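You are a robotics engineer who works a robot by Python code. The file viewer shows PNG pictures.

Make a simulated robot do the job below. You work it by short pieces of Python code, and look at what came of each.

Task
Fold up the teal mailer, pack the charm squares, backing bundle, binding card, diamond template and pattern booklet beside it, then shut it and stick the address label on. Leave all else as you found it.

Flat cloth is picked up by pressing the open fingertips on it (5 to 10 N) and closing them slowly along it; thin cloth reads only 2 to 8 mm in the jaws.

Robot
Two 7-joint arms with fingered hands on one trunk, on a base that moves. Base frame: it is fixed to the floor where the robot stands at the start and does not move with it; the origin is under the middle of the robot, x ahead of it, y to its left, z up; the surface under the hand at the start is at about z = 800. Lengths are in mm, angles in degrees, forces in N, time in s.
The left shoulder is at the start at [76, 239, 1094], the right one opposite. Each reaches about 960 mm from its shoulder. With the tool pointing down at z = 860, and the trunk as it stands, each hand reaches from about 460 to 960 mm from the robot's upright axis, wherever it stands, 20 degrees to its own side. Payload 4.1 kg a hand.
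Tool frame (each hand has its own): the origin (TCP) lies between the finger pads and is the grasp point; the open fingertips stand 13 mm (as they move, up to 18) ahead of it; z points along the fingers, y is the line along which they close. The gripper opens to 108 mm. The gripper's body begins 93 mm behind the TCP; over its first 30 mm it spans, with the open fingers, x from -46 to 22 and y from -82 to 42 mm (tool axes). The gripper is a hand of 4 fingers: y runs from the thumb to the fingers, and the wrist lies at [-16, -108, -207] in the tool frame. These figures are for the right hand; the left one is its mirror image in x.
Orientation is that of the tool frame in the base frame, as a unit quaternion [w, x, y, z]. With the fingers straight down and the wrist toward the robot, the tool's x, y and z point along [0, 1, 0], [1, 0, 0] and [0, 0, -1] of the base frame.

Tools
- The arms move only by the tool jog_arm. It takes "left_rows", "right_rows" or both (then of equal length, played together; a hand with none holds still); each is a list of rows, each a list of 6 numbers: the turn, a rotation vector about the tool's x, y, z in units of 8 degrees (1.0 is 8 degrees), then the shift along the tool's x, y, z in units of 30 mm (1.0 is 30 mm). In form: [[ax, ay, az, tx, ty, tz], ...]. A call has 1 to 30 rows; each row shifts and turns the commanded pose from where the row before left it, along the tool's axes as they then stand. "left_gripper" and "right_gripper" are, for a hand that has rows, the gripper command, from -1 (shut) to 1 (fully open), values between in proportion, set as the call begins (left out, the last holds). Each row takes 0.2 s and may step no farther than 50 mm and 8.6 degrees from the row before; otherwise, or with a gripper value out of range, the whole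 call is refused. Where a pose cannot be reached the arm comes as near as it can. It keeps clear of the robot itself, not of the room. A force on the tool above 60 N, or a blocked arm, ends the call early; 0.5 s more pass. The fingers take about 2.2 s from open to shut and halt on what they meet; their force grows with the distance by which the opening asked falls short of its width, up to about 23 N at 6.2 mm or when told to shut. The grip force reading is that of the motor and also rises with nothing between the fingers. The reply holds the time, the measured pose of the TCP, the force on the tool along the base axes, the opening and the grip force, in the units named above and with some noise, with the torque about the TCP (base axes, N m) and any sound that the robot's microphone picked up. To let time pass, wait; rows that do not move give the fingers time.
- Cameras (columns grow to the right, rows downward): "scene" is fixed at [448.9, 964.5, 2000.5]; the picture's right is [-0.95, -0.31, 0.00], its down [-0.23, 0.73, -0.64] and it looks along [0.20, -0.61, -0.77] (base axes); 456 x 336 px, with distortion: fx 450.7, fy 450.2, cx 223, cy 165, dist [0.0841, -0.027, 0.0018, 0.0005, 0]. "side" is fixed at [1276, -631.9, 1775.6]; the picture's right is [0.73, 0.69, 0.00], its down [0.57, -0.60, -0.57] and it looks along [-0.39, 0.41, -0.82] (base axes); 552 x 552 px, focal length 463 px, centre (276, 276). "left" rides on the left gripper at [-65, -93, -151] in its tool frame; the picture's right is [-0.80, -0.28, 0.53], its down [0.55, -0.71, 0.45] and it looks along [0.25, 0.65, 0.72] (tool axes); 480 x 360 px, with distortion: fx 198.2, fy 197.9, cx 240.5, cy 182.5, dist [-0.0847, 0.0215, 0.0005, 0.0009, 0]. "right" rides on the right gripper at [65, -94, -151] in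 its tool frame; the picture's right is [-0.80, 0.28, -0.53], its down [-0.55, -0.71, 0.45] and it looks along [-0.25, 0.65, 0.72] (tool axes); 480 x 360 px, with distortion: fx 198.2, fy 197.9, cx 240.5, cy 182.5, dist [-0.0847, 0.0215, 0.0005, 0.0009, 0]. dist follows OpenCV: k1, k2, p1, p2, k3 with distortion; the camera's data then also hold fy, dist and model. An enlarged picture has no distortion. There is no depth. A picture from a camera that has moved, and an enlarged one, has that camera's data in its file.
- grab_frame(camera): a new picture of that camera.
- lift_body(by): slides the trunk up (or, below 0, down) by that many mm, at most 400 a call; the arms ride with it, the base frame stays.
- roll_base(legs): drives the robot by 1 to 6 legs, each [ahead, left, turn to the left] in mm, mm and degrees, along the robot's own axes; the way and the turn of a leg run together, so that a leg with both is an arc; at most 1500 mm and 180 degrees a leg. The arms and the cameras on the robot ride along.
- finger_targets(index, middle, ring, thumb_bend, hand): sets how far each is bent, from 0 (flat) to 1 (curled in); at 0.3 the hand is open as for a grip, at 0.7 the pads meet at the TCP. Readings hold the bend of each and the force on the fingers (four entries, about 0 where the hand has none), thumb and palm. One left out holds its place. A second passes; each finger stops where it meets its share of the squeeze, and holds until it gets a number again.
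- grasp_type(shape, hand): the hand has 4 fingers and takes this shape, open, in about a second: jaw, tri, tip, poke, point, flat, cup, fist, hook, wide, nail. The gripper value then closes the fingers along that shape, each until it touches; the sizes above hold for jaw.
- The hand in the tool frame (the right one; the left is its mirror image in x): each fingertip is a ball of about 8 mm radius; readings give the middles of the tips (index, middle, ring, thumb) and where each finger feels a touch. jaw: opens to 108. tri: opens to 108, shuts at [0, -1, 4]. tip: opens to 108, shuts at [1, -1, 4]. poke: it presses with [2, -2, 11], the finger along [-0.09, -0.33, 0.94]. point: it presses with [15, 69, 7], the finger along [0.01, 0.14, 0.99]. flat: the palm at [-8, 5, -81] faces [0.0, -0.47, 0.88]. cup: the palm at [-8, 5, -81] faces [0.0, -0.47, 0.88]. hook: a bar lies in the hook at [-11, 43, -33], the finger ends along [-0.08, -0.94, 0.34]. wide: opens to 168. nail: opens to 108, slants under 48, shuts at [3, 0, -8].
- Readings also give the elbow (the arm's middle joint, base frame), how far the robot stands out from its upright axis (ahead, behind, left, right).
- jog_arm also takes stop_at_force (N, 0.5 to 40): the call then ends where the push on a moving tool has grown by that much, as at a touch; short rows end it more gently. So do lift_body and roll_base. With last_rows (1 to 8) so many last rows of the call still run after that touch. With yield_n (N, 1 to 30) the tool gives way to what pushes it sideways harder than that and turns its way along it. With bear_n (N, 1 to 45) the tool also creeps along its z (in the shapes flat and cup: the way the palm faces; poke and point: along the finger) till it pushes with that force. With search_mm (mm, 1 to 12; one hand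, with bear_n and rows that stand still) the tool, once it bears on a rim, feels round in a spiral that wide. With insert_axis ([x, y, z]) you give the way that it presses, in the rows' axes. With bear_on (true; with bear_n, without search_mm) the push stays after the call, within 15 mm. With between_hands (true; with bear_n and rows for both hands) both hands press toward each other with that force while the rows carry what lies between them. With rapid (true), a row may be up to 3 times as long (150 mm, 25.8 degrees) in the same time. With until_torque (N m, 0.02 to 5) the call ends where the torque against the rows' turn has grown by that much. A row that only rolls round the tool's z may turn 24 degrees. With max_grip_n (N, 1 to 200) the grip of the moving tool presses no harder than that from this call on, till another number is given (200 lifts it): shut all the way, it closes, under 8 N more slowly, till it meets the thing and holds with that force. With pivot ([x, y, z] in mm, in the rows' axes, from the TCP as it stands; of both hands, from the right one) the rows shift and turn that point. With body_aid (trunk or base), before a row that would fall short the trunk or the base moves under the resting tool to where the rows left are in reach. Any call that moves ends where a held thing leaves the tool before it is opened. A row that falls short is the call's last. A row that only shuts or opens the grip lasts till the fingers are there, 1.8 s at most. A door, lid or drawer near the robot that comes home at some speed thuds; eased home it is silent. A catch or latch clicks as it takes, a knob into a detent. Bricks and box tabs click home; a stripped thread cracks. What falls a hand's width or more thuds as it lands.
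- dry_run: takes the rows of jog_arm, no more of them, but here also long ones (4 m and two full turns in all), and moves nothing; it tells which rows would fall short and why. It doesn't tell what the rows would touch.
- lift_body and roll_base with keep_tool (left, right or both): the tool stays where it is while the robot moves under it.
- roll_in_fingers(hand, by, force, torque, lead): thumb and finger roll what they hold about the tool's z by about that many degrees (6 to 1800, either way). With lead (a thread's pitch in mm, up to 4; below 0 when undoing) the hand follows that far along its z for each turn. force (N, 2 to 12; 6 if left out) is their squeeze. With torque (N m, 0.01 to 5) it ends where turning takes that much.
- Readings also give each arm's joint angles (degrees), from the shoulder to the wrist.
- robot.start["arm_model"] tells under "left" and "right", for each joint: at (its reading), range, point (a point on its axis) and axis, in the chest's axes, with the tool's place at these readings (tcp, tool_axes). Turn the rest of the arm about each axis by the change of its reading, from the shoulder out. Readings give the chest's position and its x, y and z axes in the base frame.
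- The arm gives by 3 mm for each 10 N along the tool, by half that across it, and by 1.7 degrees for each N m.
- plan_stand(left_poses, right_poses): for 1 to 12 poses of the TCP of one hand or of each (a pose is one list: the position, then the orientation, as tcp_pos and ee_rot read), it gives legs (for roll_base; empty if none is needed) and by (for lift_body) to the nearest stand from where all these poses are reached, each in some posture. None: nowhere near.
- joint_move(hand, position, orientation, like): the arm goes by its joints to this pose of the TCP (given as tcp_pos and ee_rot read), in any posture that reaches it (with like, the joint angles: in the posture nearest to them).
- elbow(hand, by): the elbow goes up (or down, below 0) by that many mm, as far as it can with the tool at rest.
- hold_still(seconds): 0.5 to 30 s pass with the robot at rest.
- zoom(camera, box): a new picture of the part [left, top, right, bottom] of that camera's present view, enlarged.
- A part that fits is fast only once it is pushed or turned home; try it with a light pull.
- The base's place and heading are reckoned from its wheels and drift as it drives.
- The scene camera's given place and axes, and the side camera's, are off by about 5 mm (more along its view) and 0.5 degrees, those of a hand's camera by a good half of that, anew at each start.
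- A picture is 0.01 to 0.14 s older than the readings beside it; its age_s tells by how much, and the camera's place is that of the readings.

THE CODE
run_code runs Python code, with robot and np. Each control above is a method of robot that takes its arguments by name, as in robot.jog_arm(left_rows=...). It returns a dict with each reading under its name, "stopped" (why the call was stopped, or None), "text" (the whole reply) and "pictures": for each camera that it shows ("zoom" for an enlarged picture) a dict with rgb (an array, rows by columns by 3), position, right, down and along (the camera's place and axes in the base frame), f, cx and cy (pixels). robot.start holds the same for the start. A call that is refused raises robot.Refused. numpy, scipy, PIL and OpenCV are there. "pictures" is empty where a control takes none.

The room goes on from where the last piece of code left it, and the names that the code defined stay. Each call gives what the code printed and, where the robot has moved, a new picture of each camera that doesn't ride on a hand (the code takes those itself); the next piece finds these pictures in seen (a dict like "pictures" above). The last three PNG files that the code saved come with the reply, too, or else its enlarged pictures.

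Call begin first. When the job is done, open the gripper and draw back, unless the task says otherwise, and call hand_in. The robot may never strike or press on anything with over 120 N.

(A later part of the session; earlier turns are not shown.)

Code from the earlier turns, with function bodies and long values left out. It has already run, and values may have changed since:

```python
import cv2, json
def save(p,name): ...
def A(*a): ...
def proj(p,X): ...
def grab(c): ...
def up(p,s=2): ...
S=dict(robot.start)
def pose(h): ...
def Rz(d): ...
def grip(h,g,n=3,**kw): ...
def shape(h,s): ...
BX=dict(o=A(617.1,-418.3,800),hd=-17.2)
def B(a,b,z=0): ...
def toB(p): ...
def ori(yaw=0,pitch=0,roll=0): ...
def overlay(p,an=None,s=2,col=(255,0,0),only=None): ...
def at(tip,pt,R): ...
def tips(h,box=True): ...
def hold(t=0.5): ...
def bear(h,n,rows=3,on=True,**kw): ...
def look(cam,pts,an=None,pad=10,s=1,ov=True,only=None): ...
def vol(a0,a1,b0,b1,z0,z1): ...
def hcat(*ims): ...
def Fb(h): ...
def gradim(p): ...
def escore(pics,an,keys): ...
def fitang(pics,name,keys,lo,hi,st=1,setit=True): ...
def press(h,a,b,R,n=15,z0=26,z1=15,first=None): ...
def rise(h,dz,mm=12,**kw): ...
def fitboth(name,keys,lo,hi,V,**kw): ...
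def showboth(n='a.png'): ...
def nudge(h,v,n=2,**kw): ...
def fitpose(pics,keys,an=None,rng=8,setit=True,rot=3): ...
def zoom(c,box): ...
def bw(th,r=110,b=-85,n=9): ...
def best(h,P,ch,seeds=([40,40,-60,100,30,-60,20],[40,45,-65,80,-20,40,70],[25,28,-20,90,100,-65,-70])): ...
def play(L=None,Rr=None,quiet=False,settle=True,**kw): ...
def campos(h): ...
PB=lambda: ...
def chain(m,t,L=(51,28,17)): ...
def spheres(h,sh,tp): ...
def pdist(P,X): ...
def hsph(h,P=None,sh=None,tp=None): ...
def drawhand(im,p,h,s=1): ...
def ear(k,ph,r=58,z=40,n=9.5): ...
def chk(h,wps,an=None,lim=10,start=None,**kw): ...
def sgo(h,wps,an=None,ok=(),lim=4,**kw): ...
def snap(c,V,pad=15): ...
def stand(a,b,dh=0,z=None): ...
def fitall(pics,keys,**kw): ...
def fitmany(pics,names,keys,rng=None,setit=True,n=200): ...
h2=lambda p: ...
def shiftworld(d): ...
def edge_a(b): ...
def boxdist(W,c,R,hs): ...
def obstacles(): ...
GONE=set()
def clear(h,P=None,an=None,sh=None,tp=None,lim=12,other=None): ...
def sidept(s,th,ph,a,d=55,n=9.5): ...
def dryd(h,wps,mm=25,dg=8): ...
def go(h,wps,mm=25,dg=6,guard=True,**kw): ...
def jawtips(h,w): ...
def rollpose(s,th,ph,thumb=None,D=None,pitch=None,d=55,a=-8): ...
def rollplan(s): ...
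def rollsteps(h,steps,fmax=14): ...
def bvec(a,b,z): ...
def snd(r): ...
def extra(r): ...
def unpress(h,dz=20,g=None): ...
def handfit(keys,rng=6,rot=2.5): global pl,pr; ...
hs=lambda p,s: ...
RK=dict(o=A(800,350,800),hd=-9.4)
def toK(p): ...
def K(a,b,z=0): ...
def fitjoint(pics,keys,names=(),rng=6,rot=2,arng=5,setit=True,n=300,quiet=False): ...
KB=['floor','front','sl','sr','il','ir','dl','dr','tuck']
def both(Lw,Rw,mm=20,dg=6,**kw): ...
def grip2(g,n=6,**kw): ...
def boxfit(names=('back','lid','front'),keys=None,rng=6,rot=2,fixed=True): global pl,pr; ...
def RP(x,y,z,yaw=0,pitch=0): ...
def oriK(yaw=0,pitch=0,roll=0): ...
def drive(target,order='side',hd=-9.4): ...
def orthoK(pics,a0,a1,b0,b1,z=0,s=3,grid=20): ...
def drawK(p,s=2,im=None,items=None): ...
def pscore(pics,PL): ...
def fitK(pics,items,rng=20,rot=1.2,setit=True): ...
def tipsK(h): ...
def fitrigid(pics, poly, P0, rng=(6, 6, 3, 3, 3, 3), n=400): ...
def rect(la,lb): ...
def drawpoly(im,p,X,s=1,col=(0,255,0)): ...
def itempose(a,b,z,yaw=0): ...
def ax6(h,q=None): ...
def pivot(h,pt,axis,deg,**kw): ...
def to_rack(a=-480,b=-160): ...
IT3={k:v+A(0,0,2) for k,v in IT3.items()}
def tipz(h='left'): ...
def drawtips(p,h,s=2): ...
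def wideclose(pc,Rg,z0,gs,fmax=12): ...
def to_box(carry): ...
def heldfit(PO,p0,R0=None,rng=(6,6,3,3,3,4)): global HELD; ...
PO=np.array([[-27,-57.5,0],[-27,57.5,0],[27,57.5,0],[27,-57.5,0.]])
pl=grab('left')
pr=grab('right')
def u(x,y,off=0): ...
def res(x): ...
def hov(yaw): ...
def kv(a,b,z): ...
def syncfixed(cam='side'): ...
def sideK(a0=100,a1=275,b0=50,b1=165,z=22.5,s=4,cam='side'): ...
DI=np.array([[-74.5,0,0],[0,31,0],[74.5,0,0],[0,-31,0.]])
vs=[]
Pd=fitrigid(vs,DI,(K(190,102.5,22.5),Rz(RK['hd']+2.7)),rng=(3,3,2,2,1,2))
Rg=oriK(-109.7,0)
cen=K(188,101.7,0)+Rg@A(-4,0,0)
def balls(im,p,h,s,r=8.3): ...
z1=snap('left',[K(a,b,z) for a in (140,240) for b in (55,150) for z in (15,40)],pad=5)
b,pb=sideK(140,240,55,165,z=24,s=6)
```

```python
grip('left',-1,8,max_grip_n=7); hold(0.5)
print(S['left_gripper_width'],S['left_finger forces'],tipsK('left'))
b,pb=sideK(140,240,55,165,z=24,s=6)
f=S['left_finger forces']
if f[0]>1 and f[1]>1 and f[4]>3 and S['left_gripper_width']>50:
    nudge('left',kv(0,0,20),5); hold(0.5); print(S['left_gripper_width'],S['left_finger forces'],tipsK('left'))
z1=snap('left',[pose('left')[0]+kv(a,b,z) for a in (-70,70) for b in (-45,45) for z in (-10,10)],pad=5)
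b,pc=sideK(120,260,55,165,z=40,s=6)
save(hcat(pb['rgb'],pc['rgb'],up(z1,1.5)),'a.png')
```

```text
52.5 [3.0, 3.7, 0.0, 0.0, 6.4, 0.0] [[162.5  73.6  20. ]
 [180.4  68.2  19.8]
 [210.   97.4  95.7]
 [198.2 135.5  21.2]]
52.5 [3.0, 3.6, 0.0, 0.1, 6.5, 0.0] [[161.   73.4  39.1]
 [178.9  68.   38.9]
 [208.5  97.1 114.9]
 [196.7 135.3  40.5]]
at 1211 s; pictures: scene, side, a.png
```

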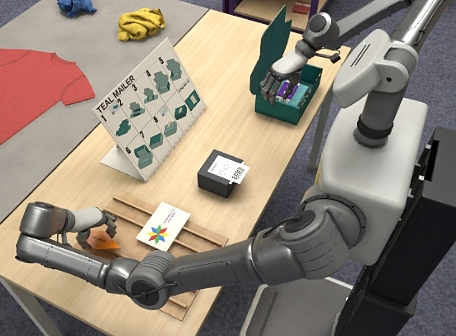

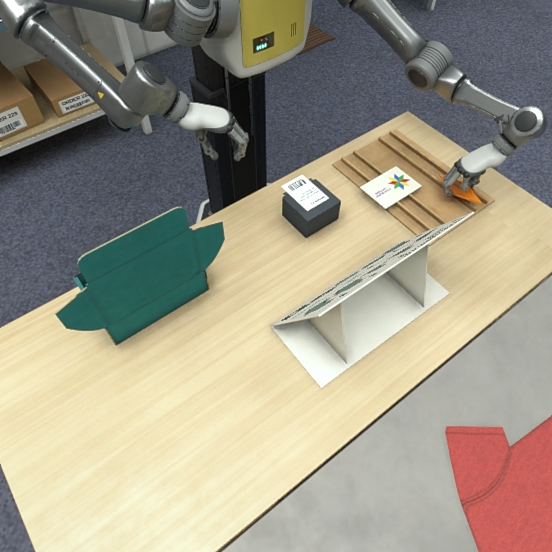

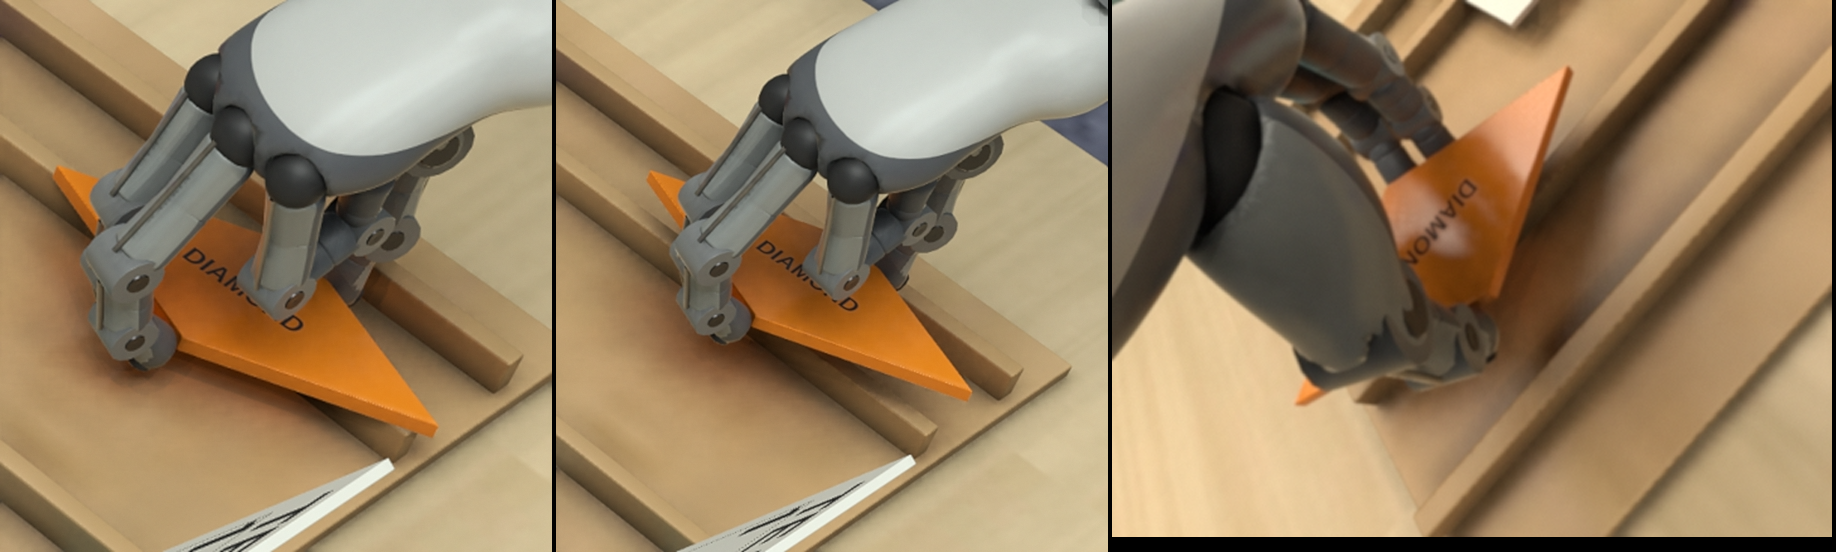

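```python
R0d=pose('left')[1].T@Rz(RK['hd']+3)
GONE.add('di')
to_box(lambda:RP(500,170,1020,-30,0))
print(S['left_gripper_width'],S['left_finger forces'])
print(chk('left',[(B(-50,130,170),ori(-30))]))
go('left',(B(-50,130,170),ori(-30)),mm=18,dg=4,quiet=True)
go('right',(B(-50,-200,170),ori(68)),mm=25,dg=6,quiet=True)
boxfit(names=(),rng=16,rot=2.5,fixed=False)
```

```text
51.9 [2.9, 3.4, 0.0, 0.0, 6.1, 0.0]
[28.8, -329.2, -8.7]
51.9 [2.8, 3.4, 0.0, 0.0, 6.2, 0.0]
{}
(array([ 589.9, -411.5,  800. ]), -11.68, {}, 0.43)
at 1232 s; pictures: scene, side, a.png
```

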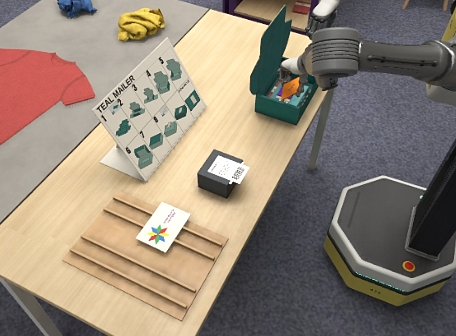

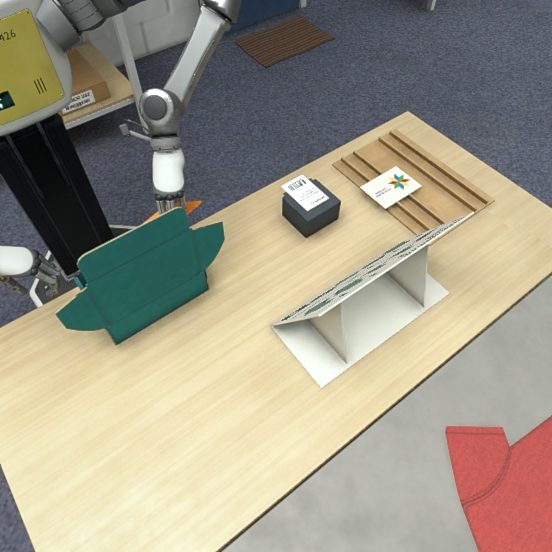

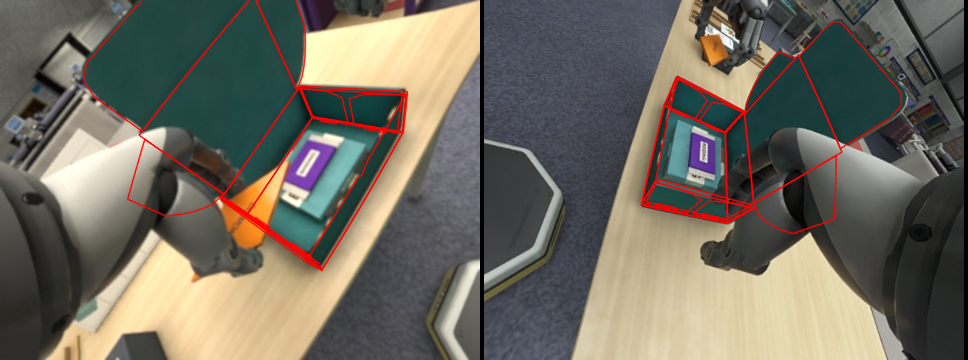

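```python
heldfit(DI,[4,0,-1],R0d,rng=(4,4,3,2,2,3))
Pb=fitrigid([pl,pr],PO,(B(4,0,35),Rz(BX['hd'])),rng=(6,6,3,1,1,3)); print('binding',toB(Pb[0]))
cb=toB(Pb[0])
P=itempose(cb[0],cb[1],105,90); print(toB(P[0]),P[1])
print(chk('left',[(B(-20,20,170),P[1]),P,itempose(cb[0],cb[1],46,90)]))
sgo('left',[(B(-20,20,170),P[1]),P],mm=15,dg=4,quiet=True)
pl=grab('left');pr=grab('right')
fitjoint([pl,pr],KB,[],rng=6,rot=1.5,setit=False)
save(hcat(overlay(pl,s=2),overlay(pr,s=2)),'b.png')
```

```text
fit [-1.   1.2  1.2 -0.1  0.9  0.4] 0.84
[ 2.6 -0.7 -2.2] [-0.1  0.9  0.4]
fit [ 3.2  4.4  2.1 -0.2 -0.5  0.7] 0.87
binding [ 7.2  4.4 37.1]
[  6.8   1.8 102.8] [[ 0.6  0.8 -0. ]
 [ 0.8 -0.6  0. ]
 [ 0.  -0.  -1. ]]
{}
(array([ 591.2, -415.2,  800. ]), -11.43, {}, 0.36)
at 1235 s; pictures: scene, side, a.png, b.png
```

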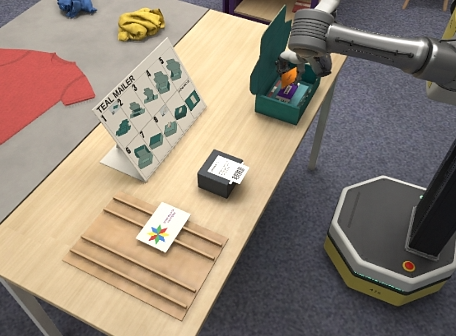

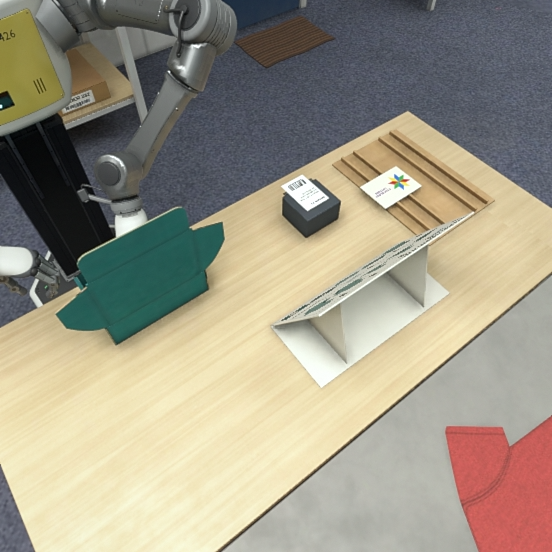

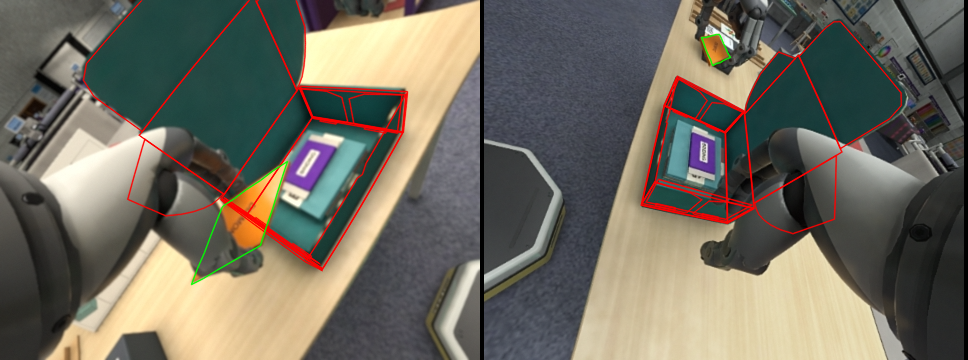

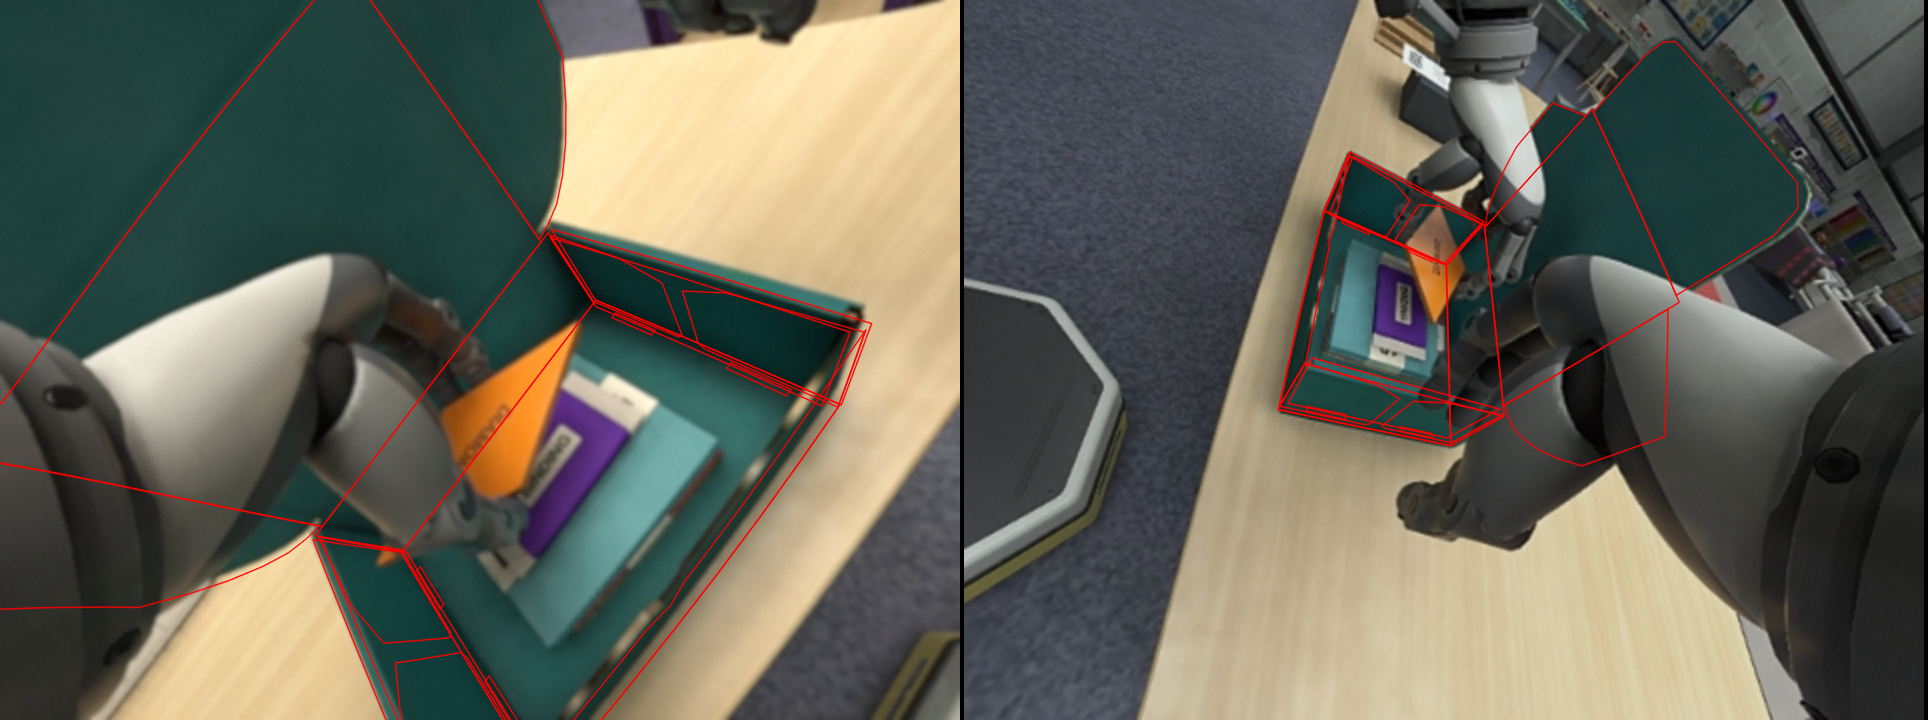

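```python
sgo('left',itempose(8,1,62,90),mm=10,quiet=True)
r=go('left',itempose(8,1,42,90),mm=3,stop_at_force=2,quiet=True); print(toB(pose('left')[0]),tips('left'),S['left_finger forces'])
pl=grab('left'); a=up(pl,2)
if r['stopped']: rise('left',1,mm=2,quiet=True)
grip('left',0.22,6,max_grip_n=200); print(S['left_gripper_width'],S['left_finger forces'])
rise('left',60,mm=8,quiet=True)
go('left',(B(-30,30,170),ori(-10)),mm=20,quiet=True)
pl=grab('left');pr=grab('right'); save(hcat(a,up(pl,2)),'a.png')
```

```text
!! stopped in row 4 (left hand): the force on the tool changed by as much as was asked; the commanded pose now lies on the row's line, as far along as the tool got []
[ 6.6 -2.1 53.2] [[ 33.4 -24.   49. ]
 [ 40.3  -6.8  48.1]
 [ 13.9  23.1 124.6]
 [-25.2  13.4  50.5]] [3.2, 3.6, 0.0, 0.0, 6.6, 0.0]
67.3 [0.0, 0.0, 0.0, 0.0, 0.0, 0.0]
at 1247 s; pictures: scene, side, a.png
```

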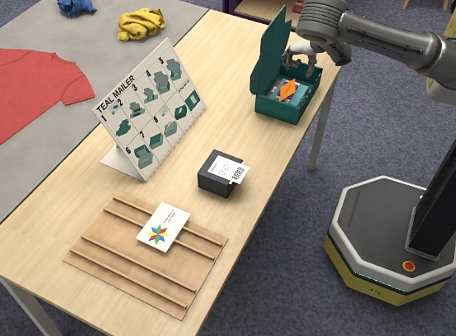

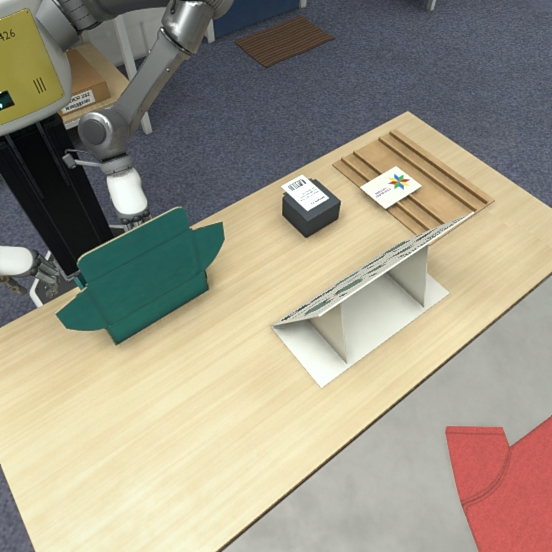

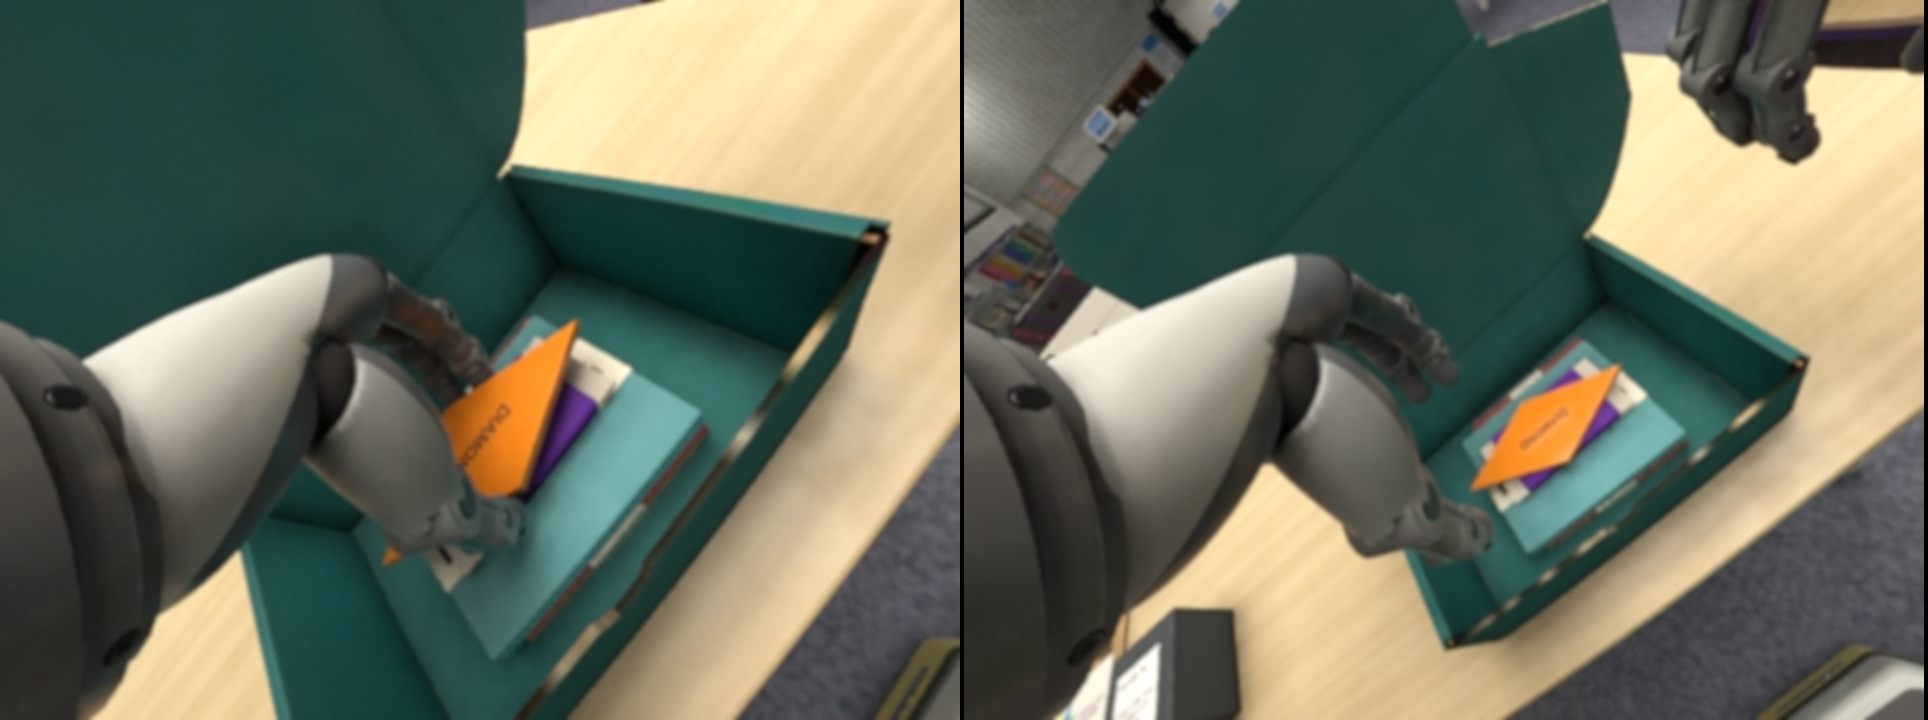

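```python
both(RP(480,170,1040,-15,0),RP(340,-330,1060,55,10),mm=30,dg=7,quiet=True)
drive(K(-520,-230))
grip('left',1,6); print(S['left_gripper_width'],S['left_fingertips'])
vs=[]
for P in [(K(40,40,120),oriK(-25,0)),(K(52,-33,75),oriK(0,0))]:
    print(chk('left',[P]),dryd('left',[P]))
    go('left',P,mm=20,dg=6,quiet=True); hold(0.5)
    vs.append(grab('left'))
fitK(vs,['bk'],rng=22,rot=1.5)
print(toK(pose('left')[0]),S['left_joint angles'])
save(hcat(*[drawK(v,2) for v in vs]),'a.png')
```

```text
Traceback (most recent call last):
  File "code145", line 1, in <module>
    both(RP(480,170,1040,-15,0),RP(340,-330,1060,55,10),mm=30,dg=7,quiet=True)
    ~~~~^^^^^^^^^^^^^^^^^^^^^^^^^^^^^^^^^^^^^^^^^^^^^^^^^^^^^^^^^^^^^^^^^^^^^^
  File "code87", line 25, in both
    if not d.startswith('every'): raise RuntimeError(d)
                                  ^^^^^^^^^^^^^^^^^^^^^
RuntimeError: left hand would fall short: row 6, 7 (row 6: joint 3, 4 at its end (1 is at the shoulder); short by 12.0 mm and 0.0 degrees; another posture of the arm reaches the last pose; with body_aid the robot looks for a place from which the rows are in reach)
at 1247 s; pictures: scene, side
```

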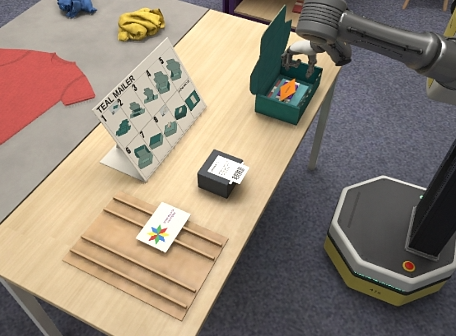

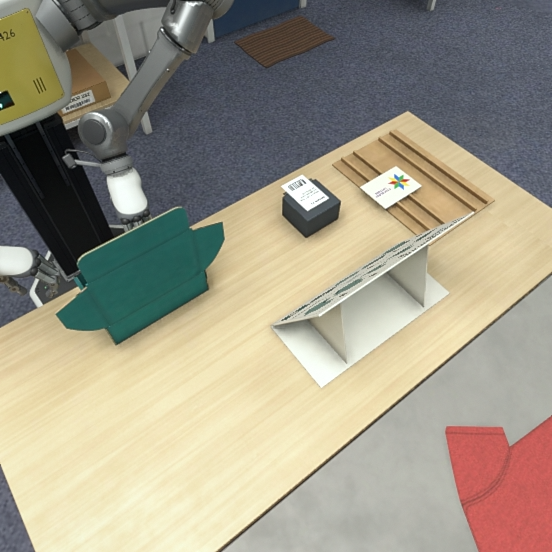

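```python
both(RP(500,170,1020,-20,0),RP(340,-330,1060,55,10),mm=30,dg=7,quiet=True)
drive(K(-520,-230),order='back')
grip('left',1,6); print(S['left_gripper_width'],S['left_fingertips'])
vs=[]
for P in [(K(40,40,120),oriK(-25,0)),(K(52,-33,75),oriK(0,0))]:
    print(chk('left',[P]),dryd('left',[P]))
    go('left',P,mm=20,dg=6,quiet=True); hold(0.5)
    vs.append(grab('left'))
fitK(vs,['bk'],rng=22,rot=1.5)
print(toK(pose('left')[0]),S['left_joint angles'])
save(hcat(*[drawK(v,2) for v in vs]),'a.png')
```

```text
[243.6, 204.4, -8.7]
105.1 [[-8.7, 60.8, 3.4], [10.3, 60.9, 5.5], [27.3, -6.9, -60.2], [6.9, -60.6, 1.7]]
{} every row is in reach
{} every row is in reach
[811.5 319.8 800. ] -12.13 0.74
[ 44.5 -37.1  74.7] [83.6, 56.7, -117.8, 123.6, 20.8, -57.6, 115.6]
at 1269 s; pictures: scene, side, a.png
```

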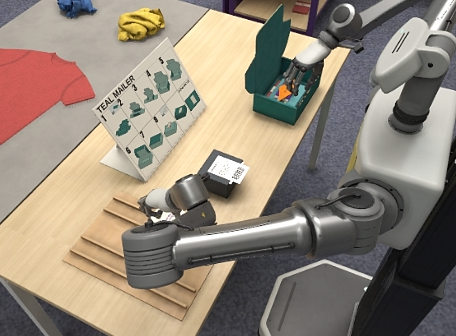

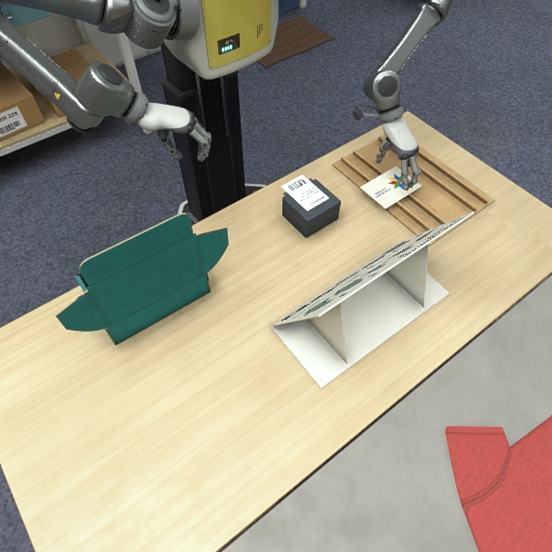

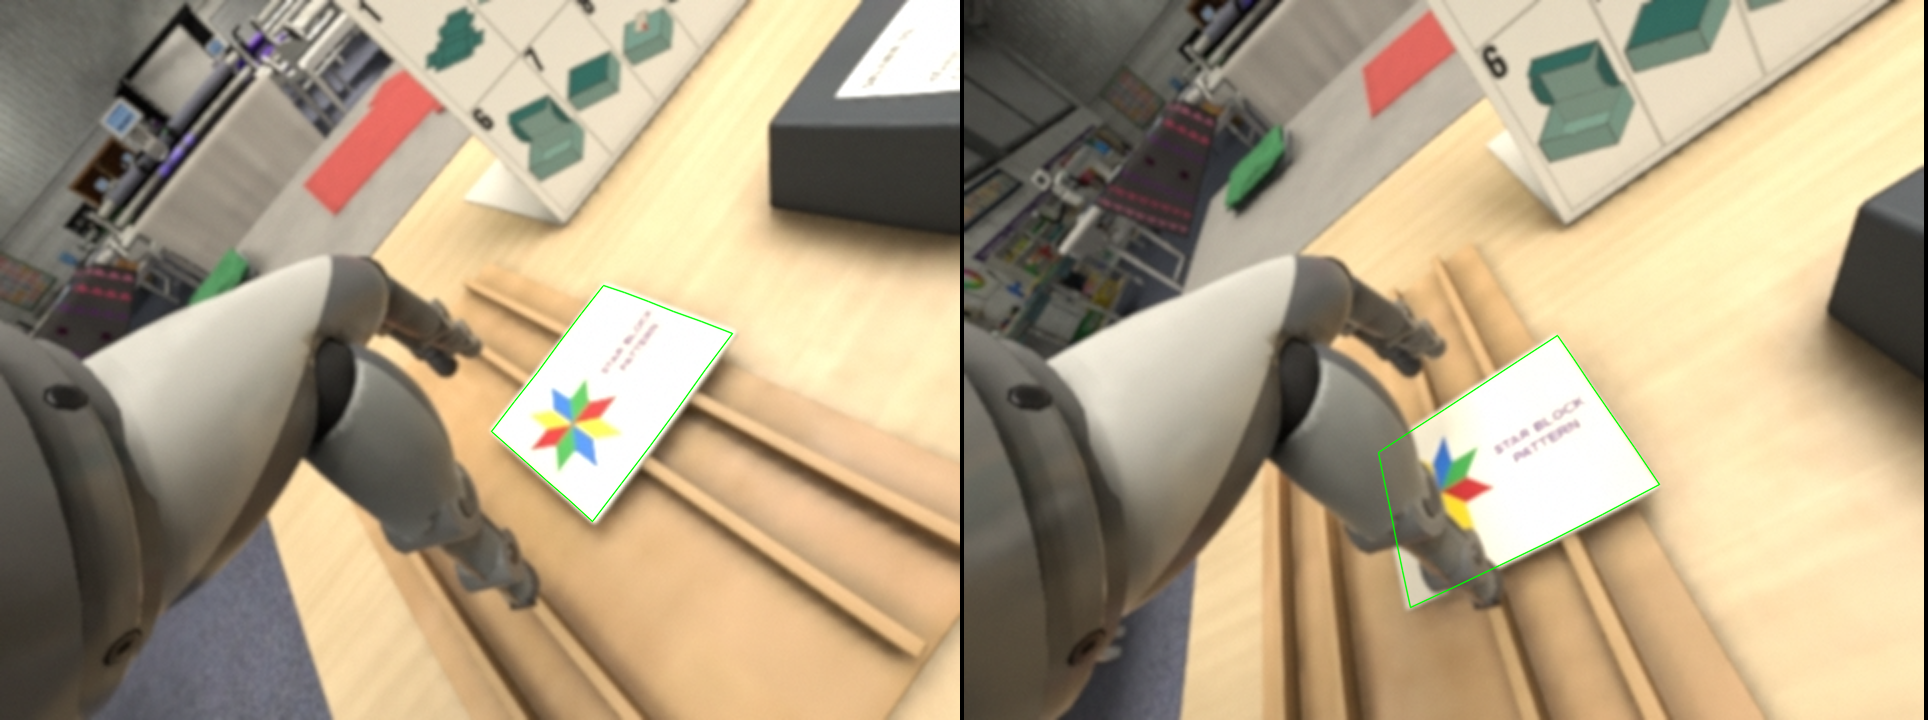

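```python
V=vol(-120,200,-220,220,0,0)+vol(60,200,-150,150,325,330)
save(hcat(look('scene',V,ov=False),look('side',V,ov=False)),'b.png'); save(up(grab('right'),2),'a.png')
```

```text
at 1269 s; pictures: b.png, a.png
```

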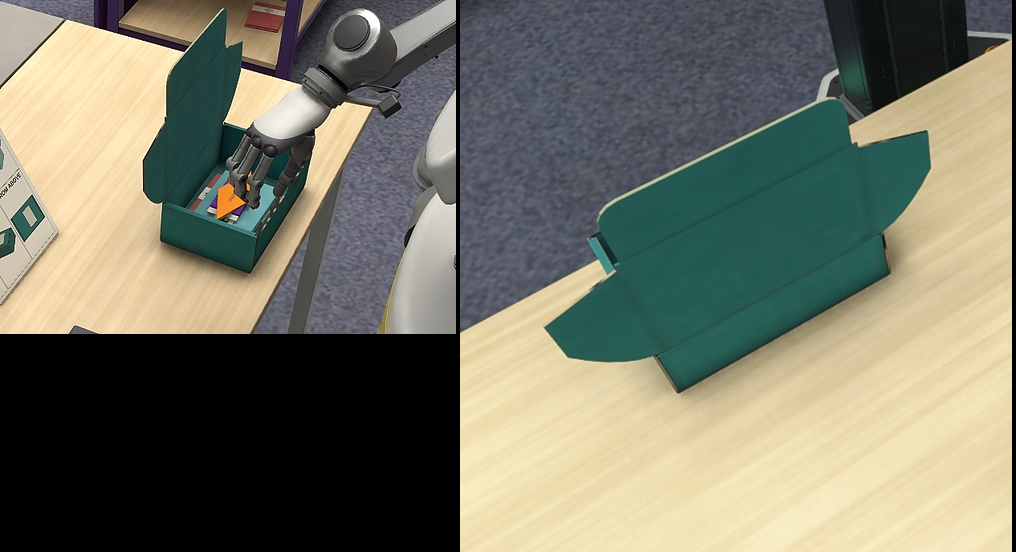

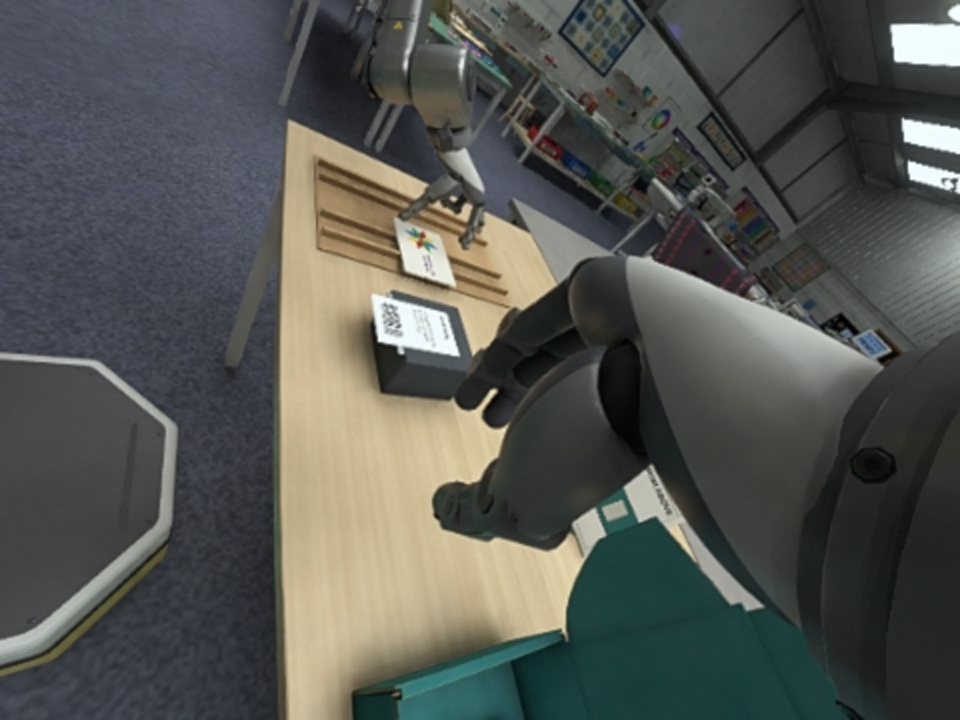

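```python
Rg=oriK(0,1)
go('left',(K(52.5,-34,40),Rg),mm=8,quiet=True); hold(0.5)
print(toK(pose('left')[0]),tipsK('left'))
z1=snap('left',[K(a,b,z) for a in (-15,120) for b in (-110,0) for z in (15,40)],pad=5)
b,pb=sideK(-30,140,-110,50,z=24,s=4)
save(hcat(balls(drawK(z1,2),z1,'left',2),pb['rgb']),'a.png')
```

```text
[ 52.  -35.5  40. ] [[112.9 -43.7  37.9]
 [112.9 -24.7  35.8]
 [ 43.5  -8.3 100.1]
 [ -8.7 -29.2  37. ]]
at 1271 s; pictures: scene, side, a.png
```

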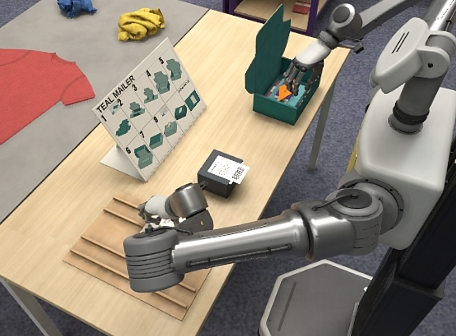

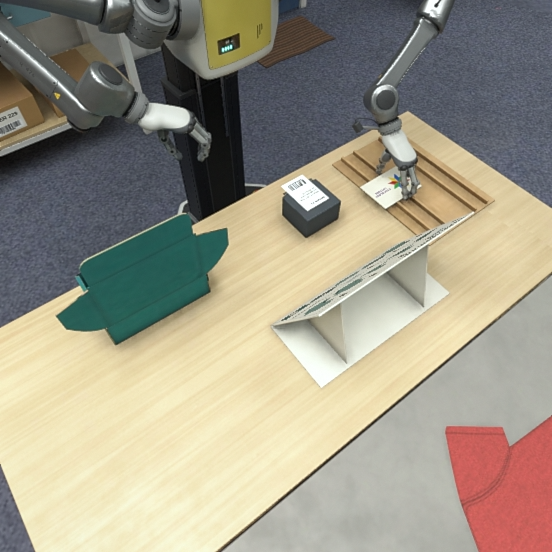

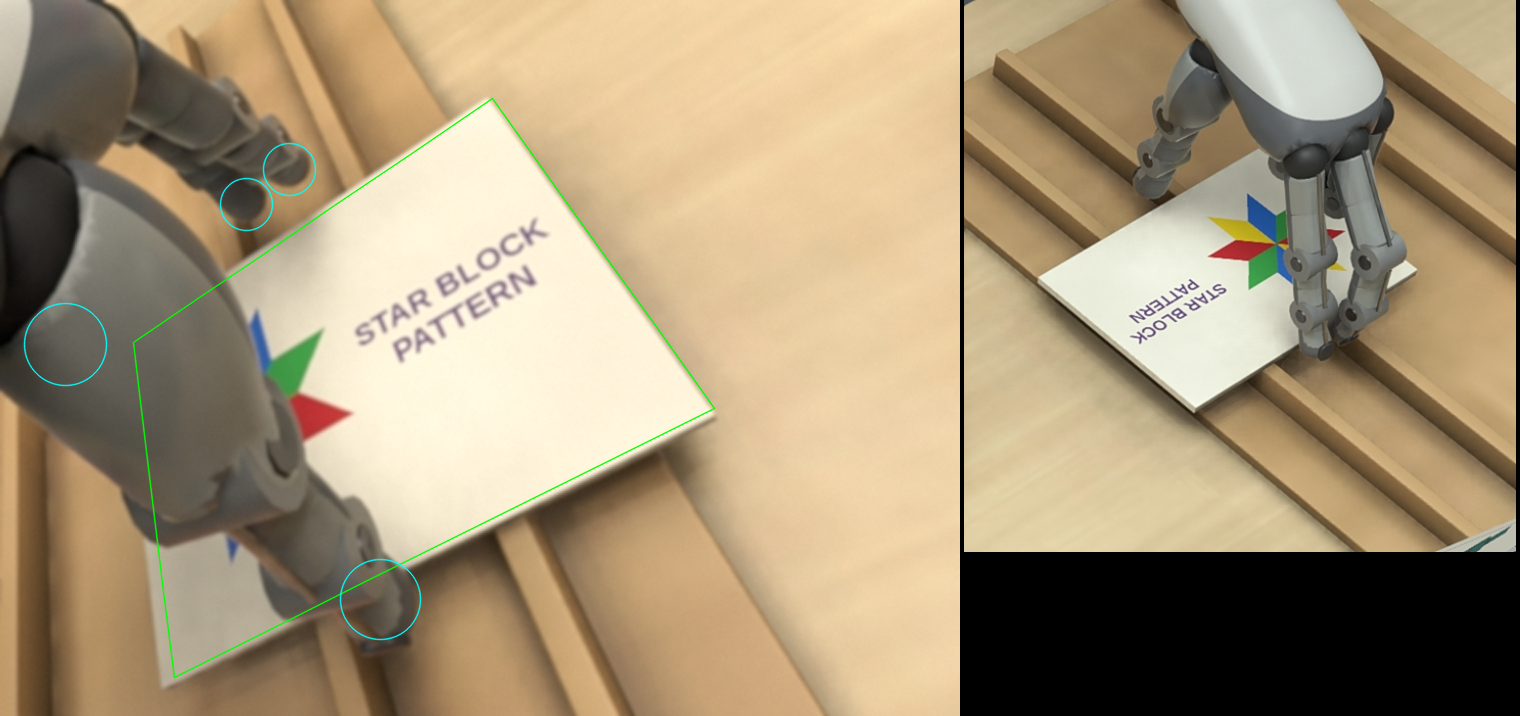

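```python
nudge('left',kv(0,1,0),1)
r=nudge('left',kv(0,0,-16),10,stop_at_force=2.5); hold(0.5)
print(toK(pose('left')[0]),tipsK('left'),S['left_finger forces'],Fb('left'))
z1=snap('left',[K(a,b,z) for a in (-15,120) for b in (-110,0) for z in (15,40)],pad=5)
b,pb=sideK(-30,140,-110,50,z=24,s=4)
save(hcat(balls(drawK(z1,2),z1,'left',2),pb['rgb']),'a.png')
```

```text
[ 52.1 -35.4  23.8] [[113.1 -43.5  21.7]
 [113.  -24.5  19.6]
 [ 43.7  -8.2  83.9]
 [ -9.6 -27.9  20.9]] [0.0, 0.0, 0.0, 0.0, 0.2, 0.1] [-0.4 -0.2 -0.8]
at 1274 s; pictures: scene, side, a.png
```

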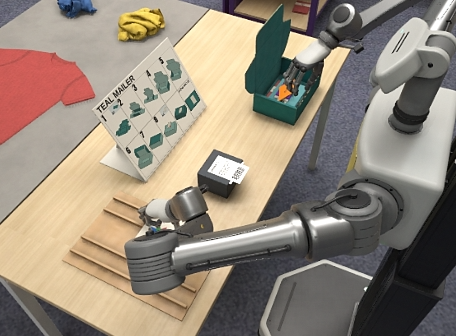

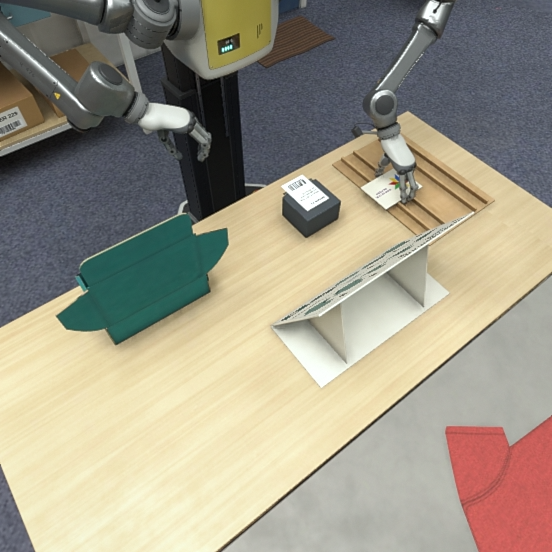

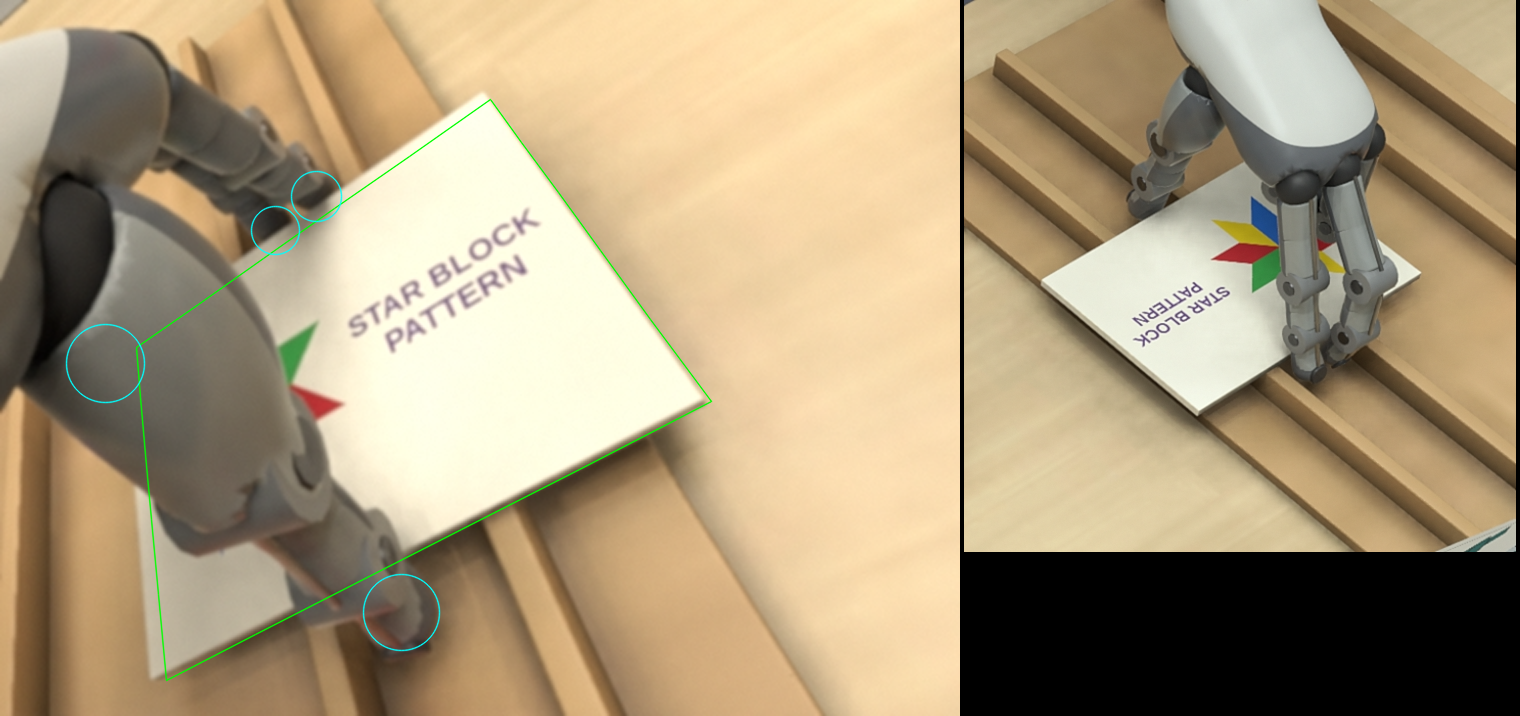

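```python
grip('left',-1,8,max_grip_n=7); hold(0.5)
print(S['left_gripper_width'],S['left_finger forces'],tipsK('left'))
b,pb=sideK(-30,140,-110,50,z=24,s=4)
f=S['left_finger forces']
if f[0]>1 and f[1]>1 and f[4]>3 and S['left_gripper_width']>90:
    nudge('left',kv(0,0,12),5); hold(2); print(S['left_gripper_width'],S['left_finger forces'],tipsK('left'))
z1=snap('left',[K(a,b,z) for a in (-15,120) for b in (-110,0) for z in (25,50)],pad=5)
b,pc=sideK(-30,140,-110,50,z=24,s=4)
save(hcat(pb['rgb'],pc['rgb'],up(z1,1.5)),'a.png')
```

```text
103.1 [2.7, 3.3, 0.0, 0.1, 5.9, 0.1] [[112.5 -44.3  20.6]
 [111.6 -25.7  21.3]
 [ 46.4  -7.1  95.5]
 [ -5.4 -29.1  20.5]]
103.8 [4.4, 2.4, 0.0, 0.0, 7.1, 0.0] [[111.6 -44.   32.7]
 [111.2 -25.7  32.9]
 [ 45.9  -7.4 107.9]
 [ -7.3 -29.8  33. ]]
at 1281 s; pictures: scene, side, a.png
```

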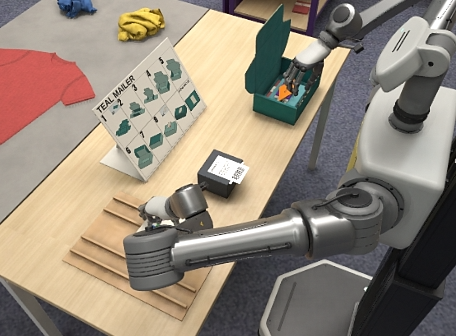

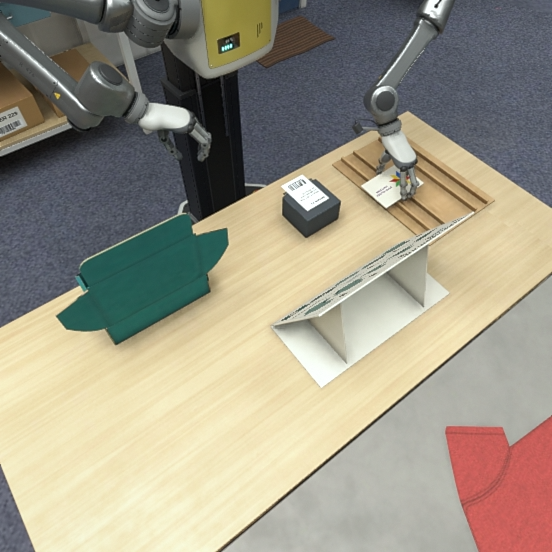

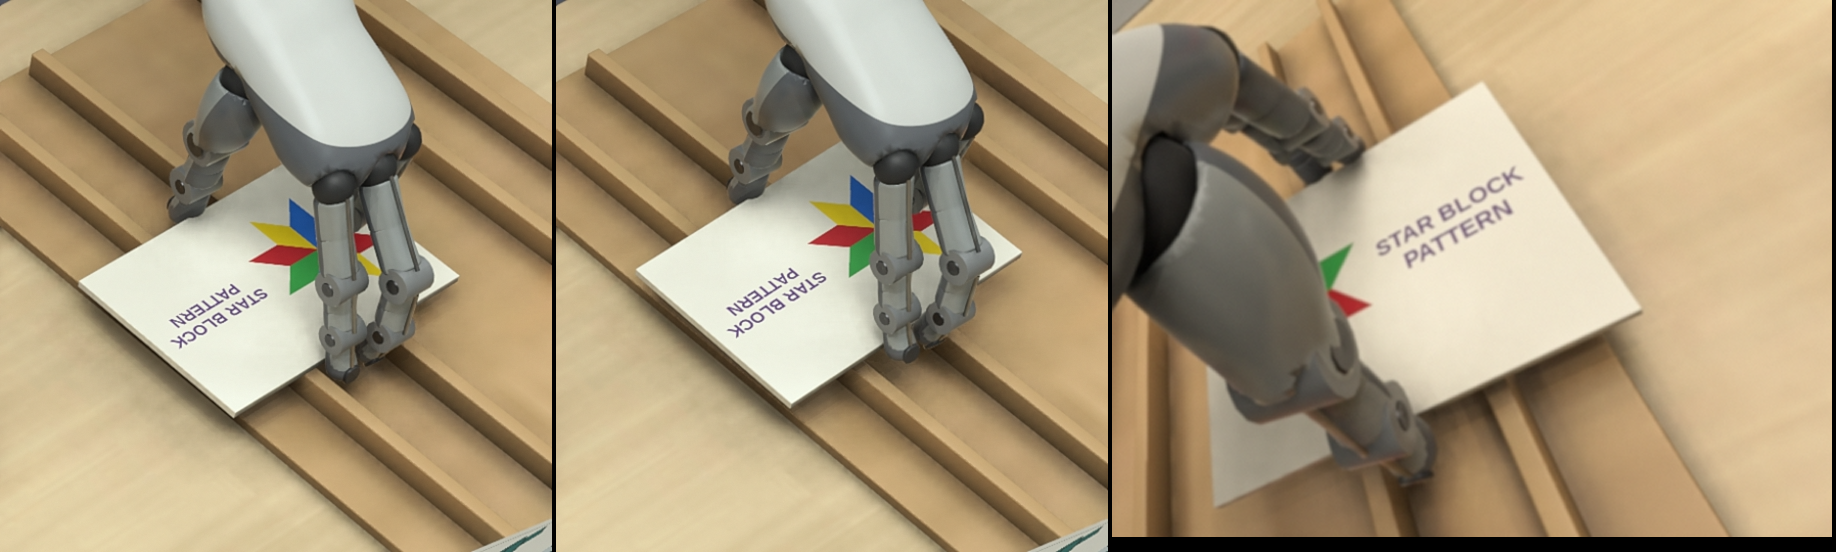

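```python
a=z1; hold(8); print(S['left_gripper_width'],S['left_finger forces'],S['left_fingertips'])
z1=snap('left',[K(a,b,z) for a in (-15,120) for b in (-110,0) for z in (25,50)],pad=5)
b,pd=sideK(-30,140,-110,50,z=24,s=4)
save(hcat(pc['rgb'],pd['rgb'],up(a,1.2),up(z1,1.2)),'a.png')
```

```text
102.4 [4.0, 3.2, 0.0, 0.0, 7.7, 0.1] [[-8.9, 59.4, 4.9], [9.9, 59.0, 5.0], [28.5, -4.1, -71.5], [6.9, -57.0, 2.5]]
at 1289 s; pictures: scene, side
```

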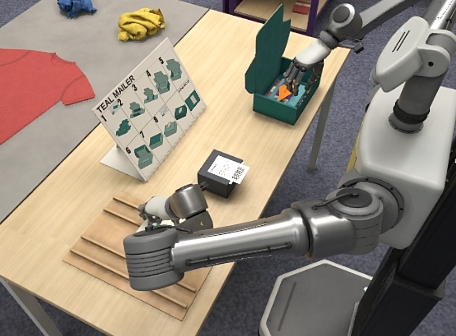

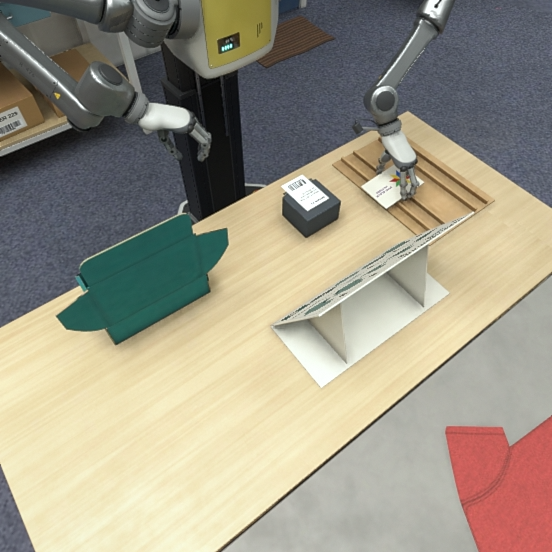

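```python
save(hcat(pc['rgb'],pd['rgb']),'a.png'); save(hcat(up(a,1.5),up(z1,1.5)),'b.png')
```

```text
at 1289 s; pictures: a.png, b.png
```

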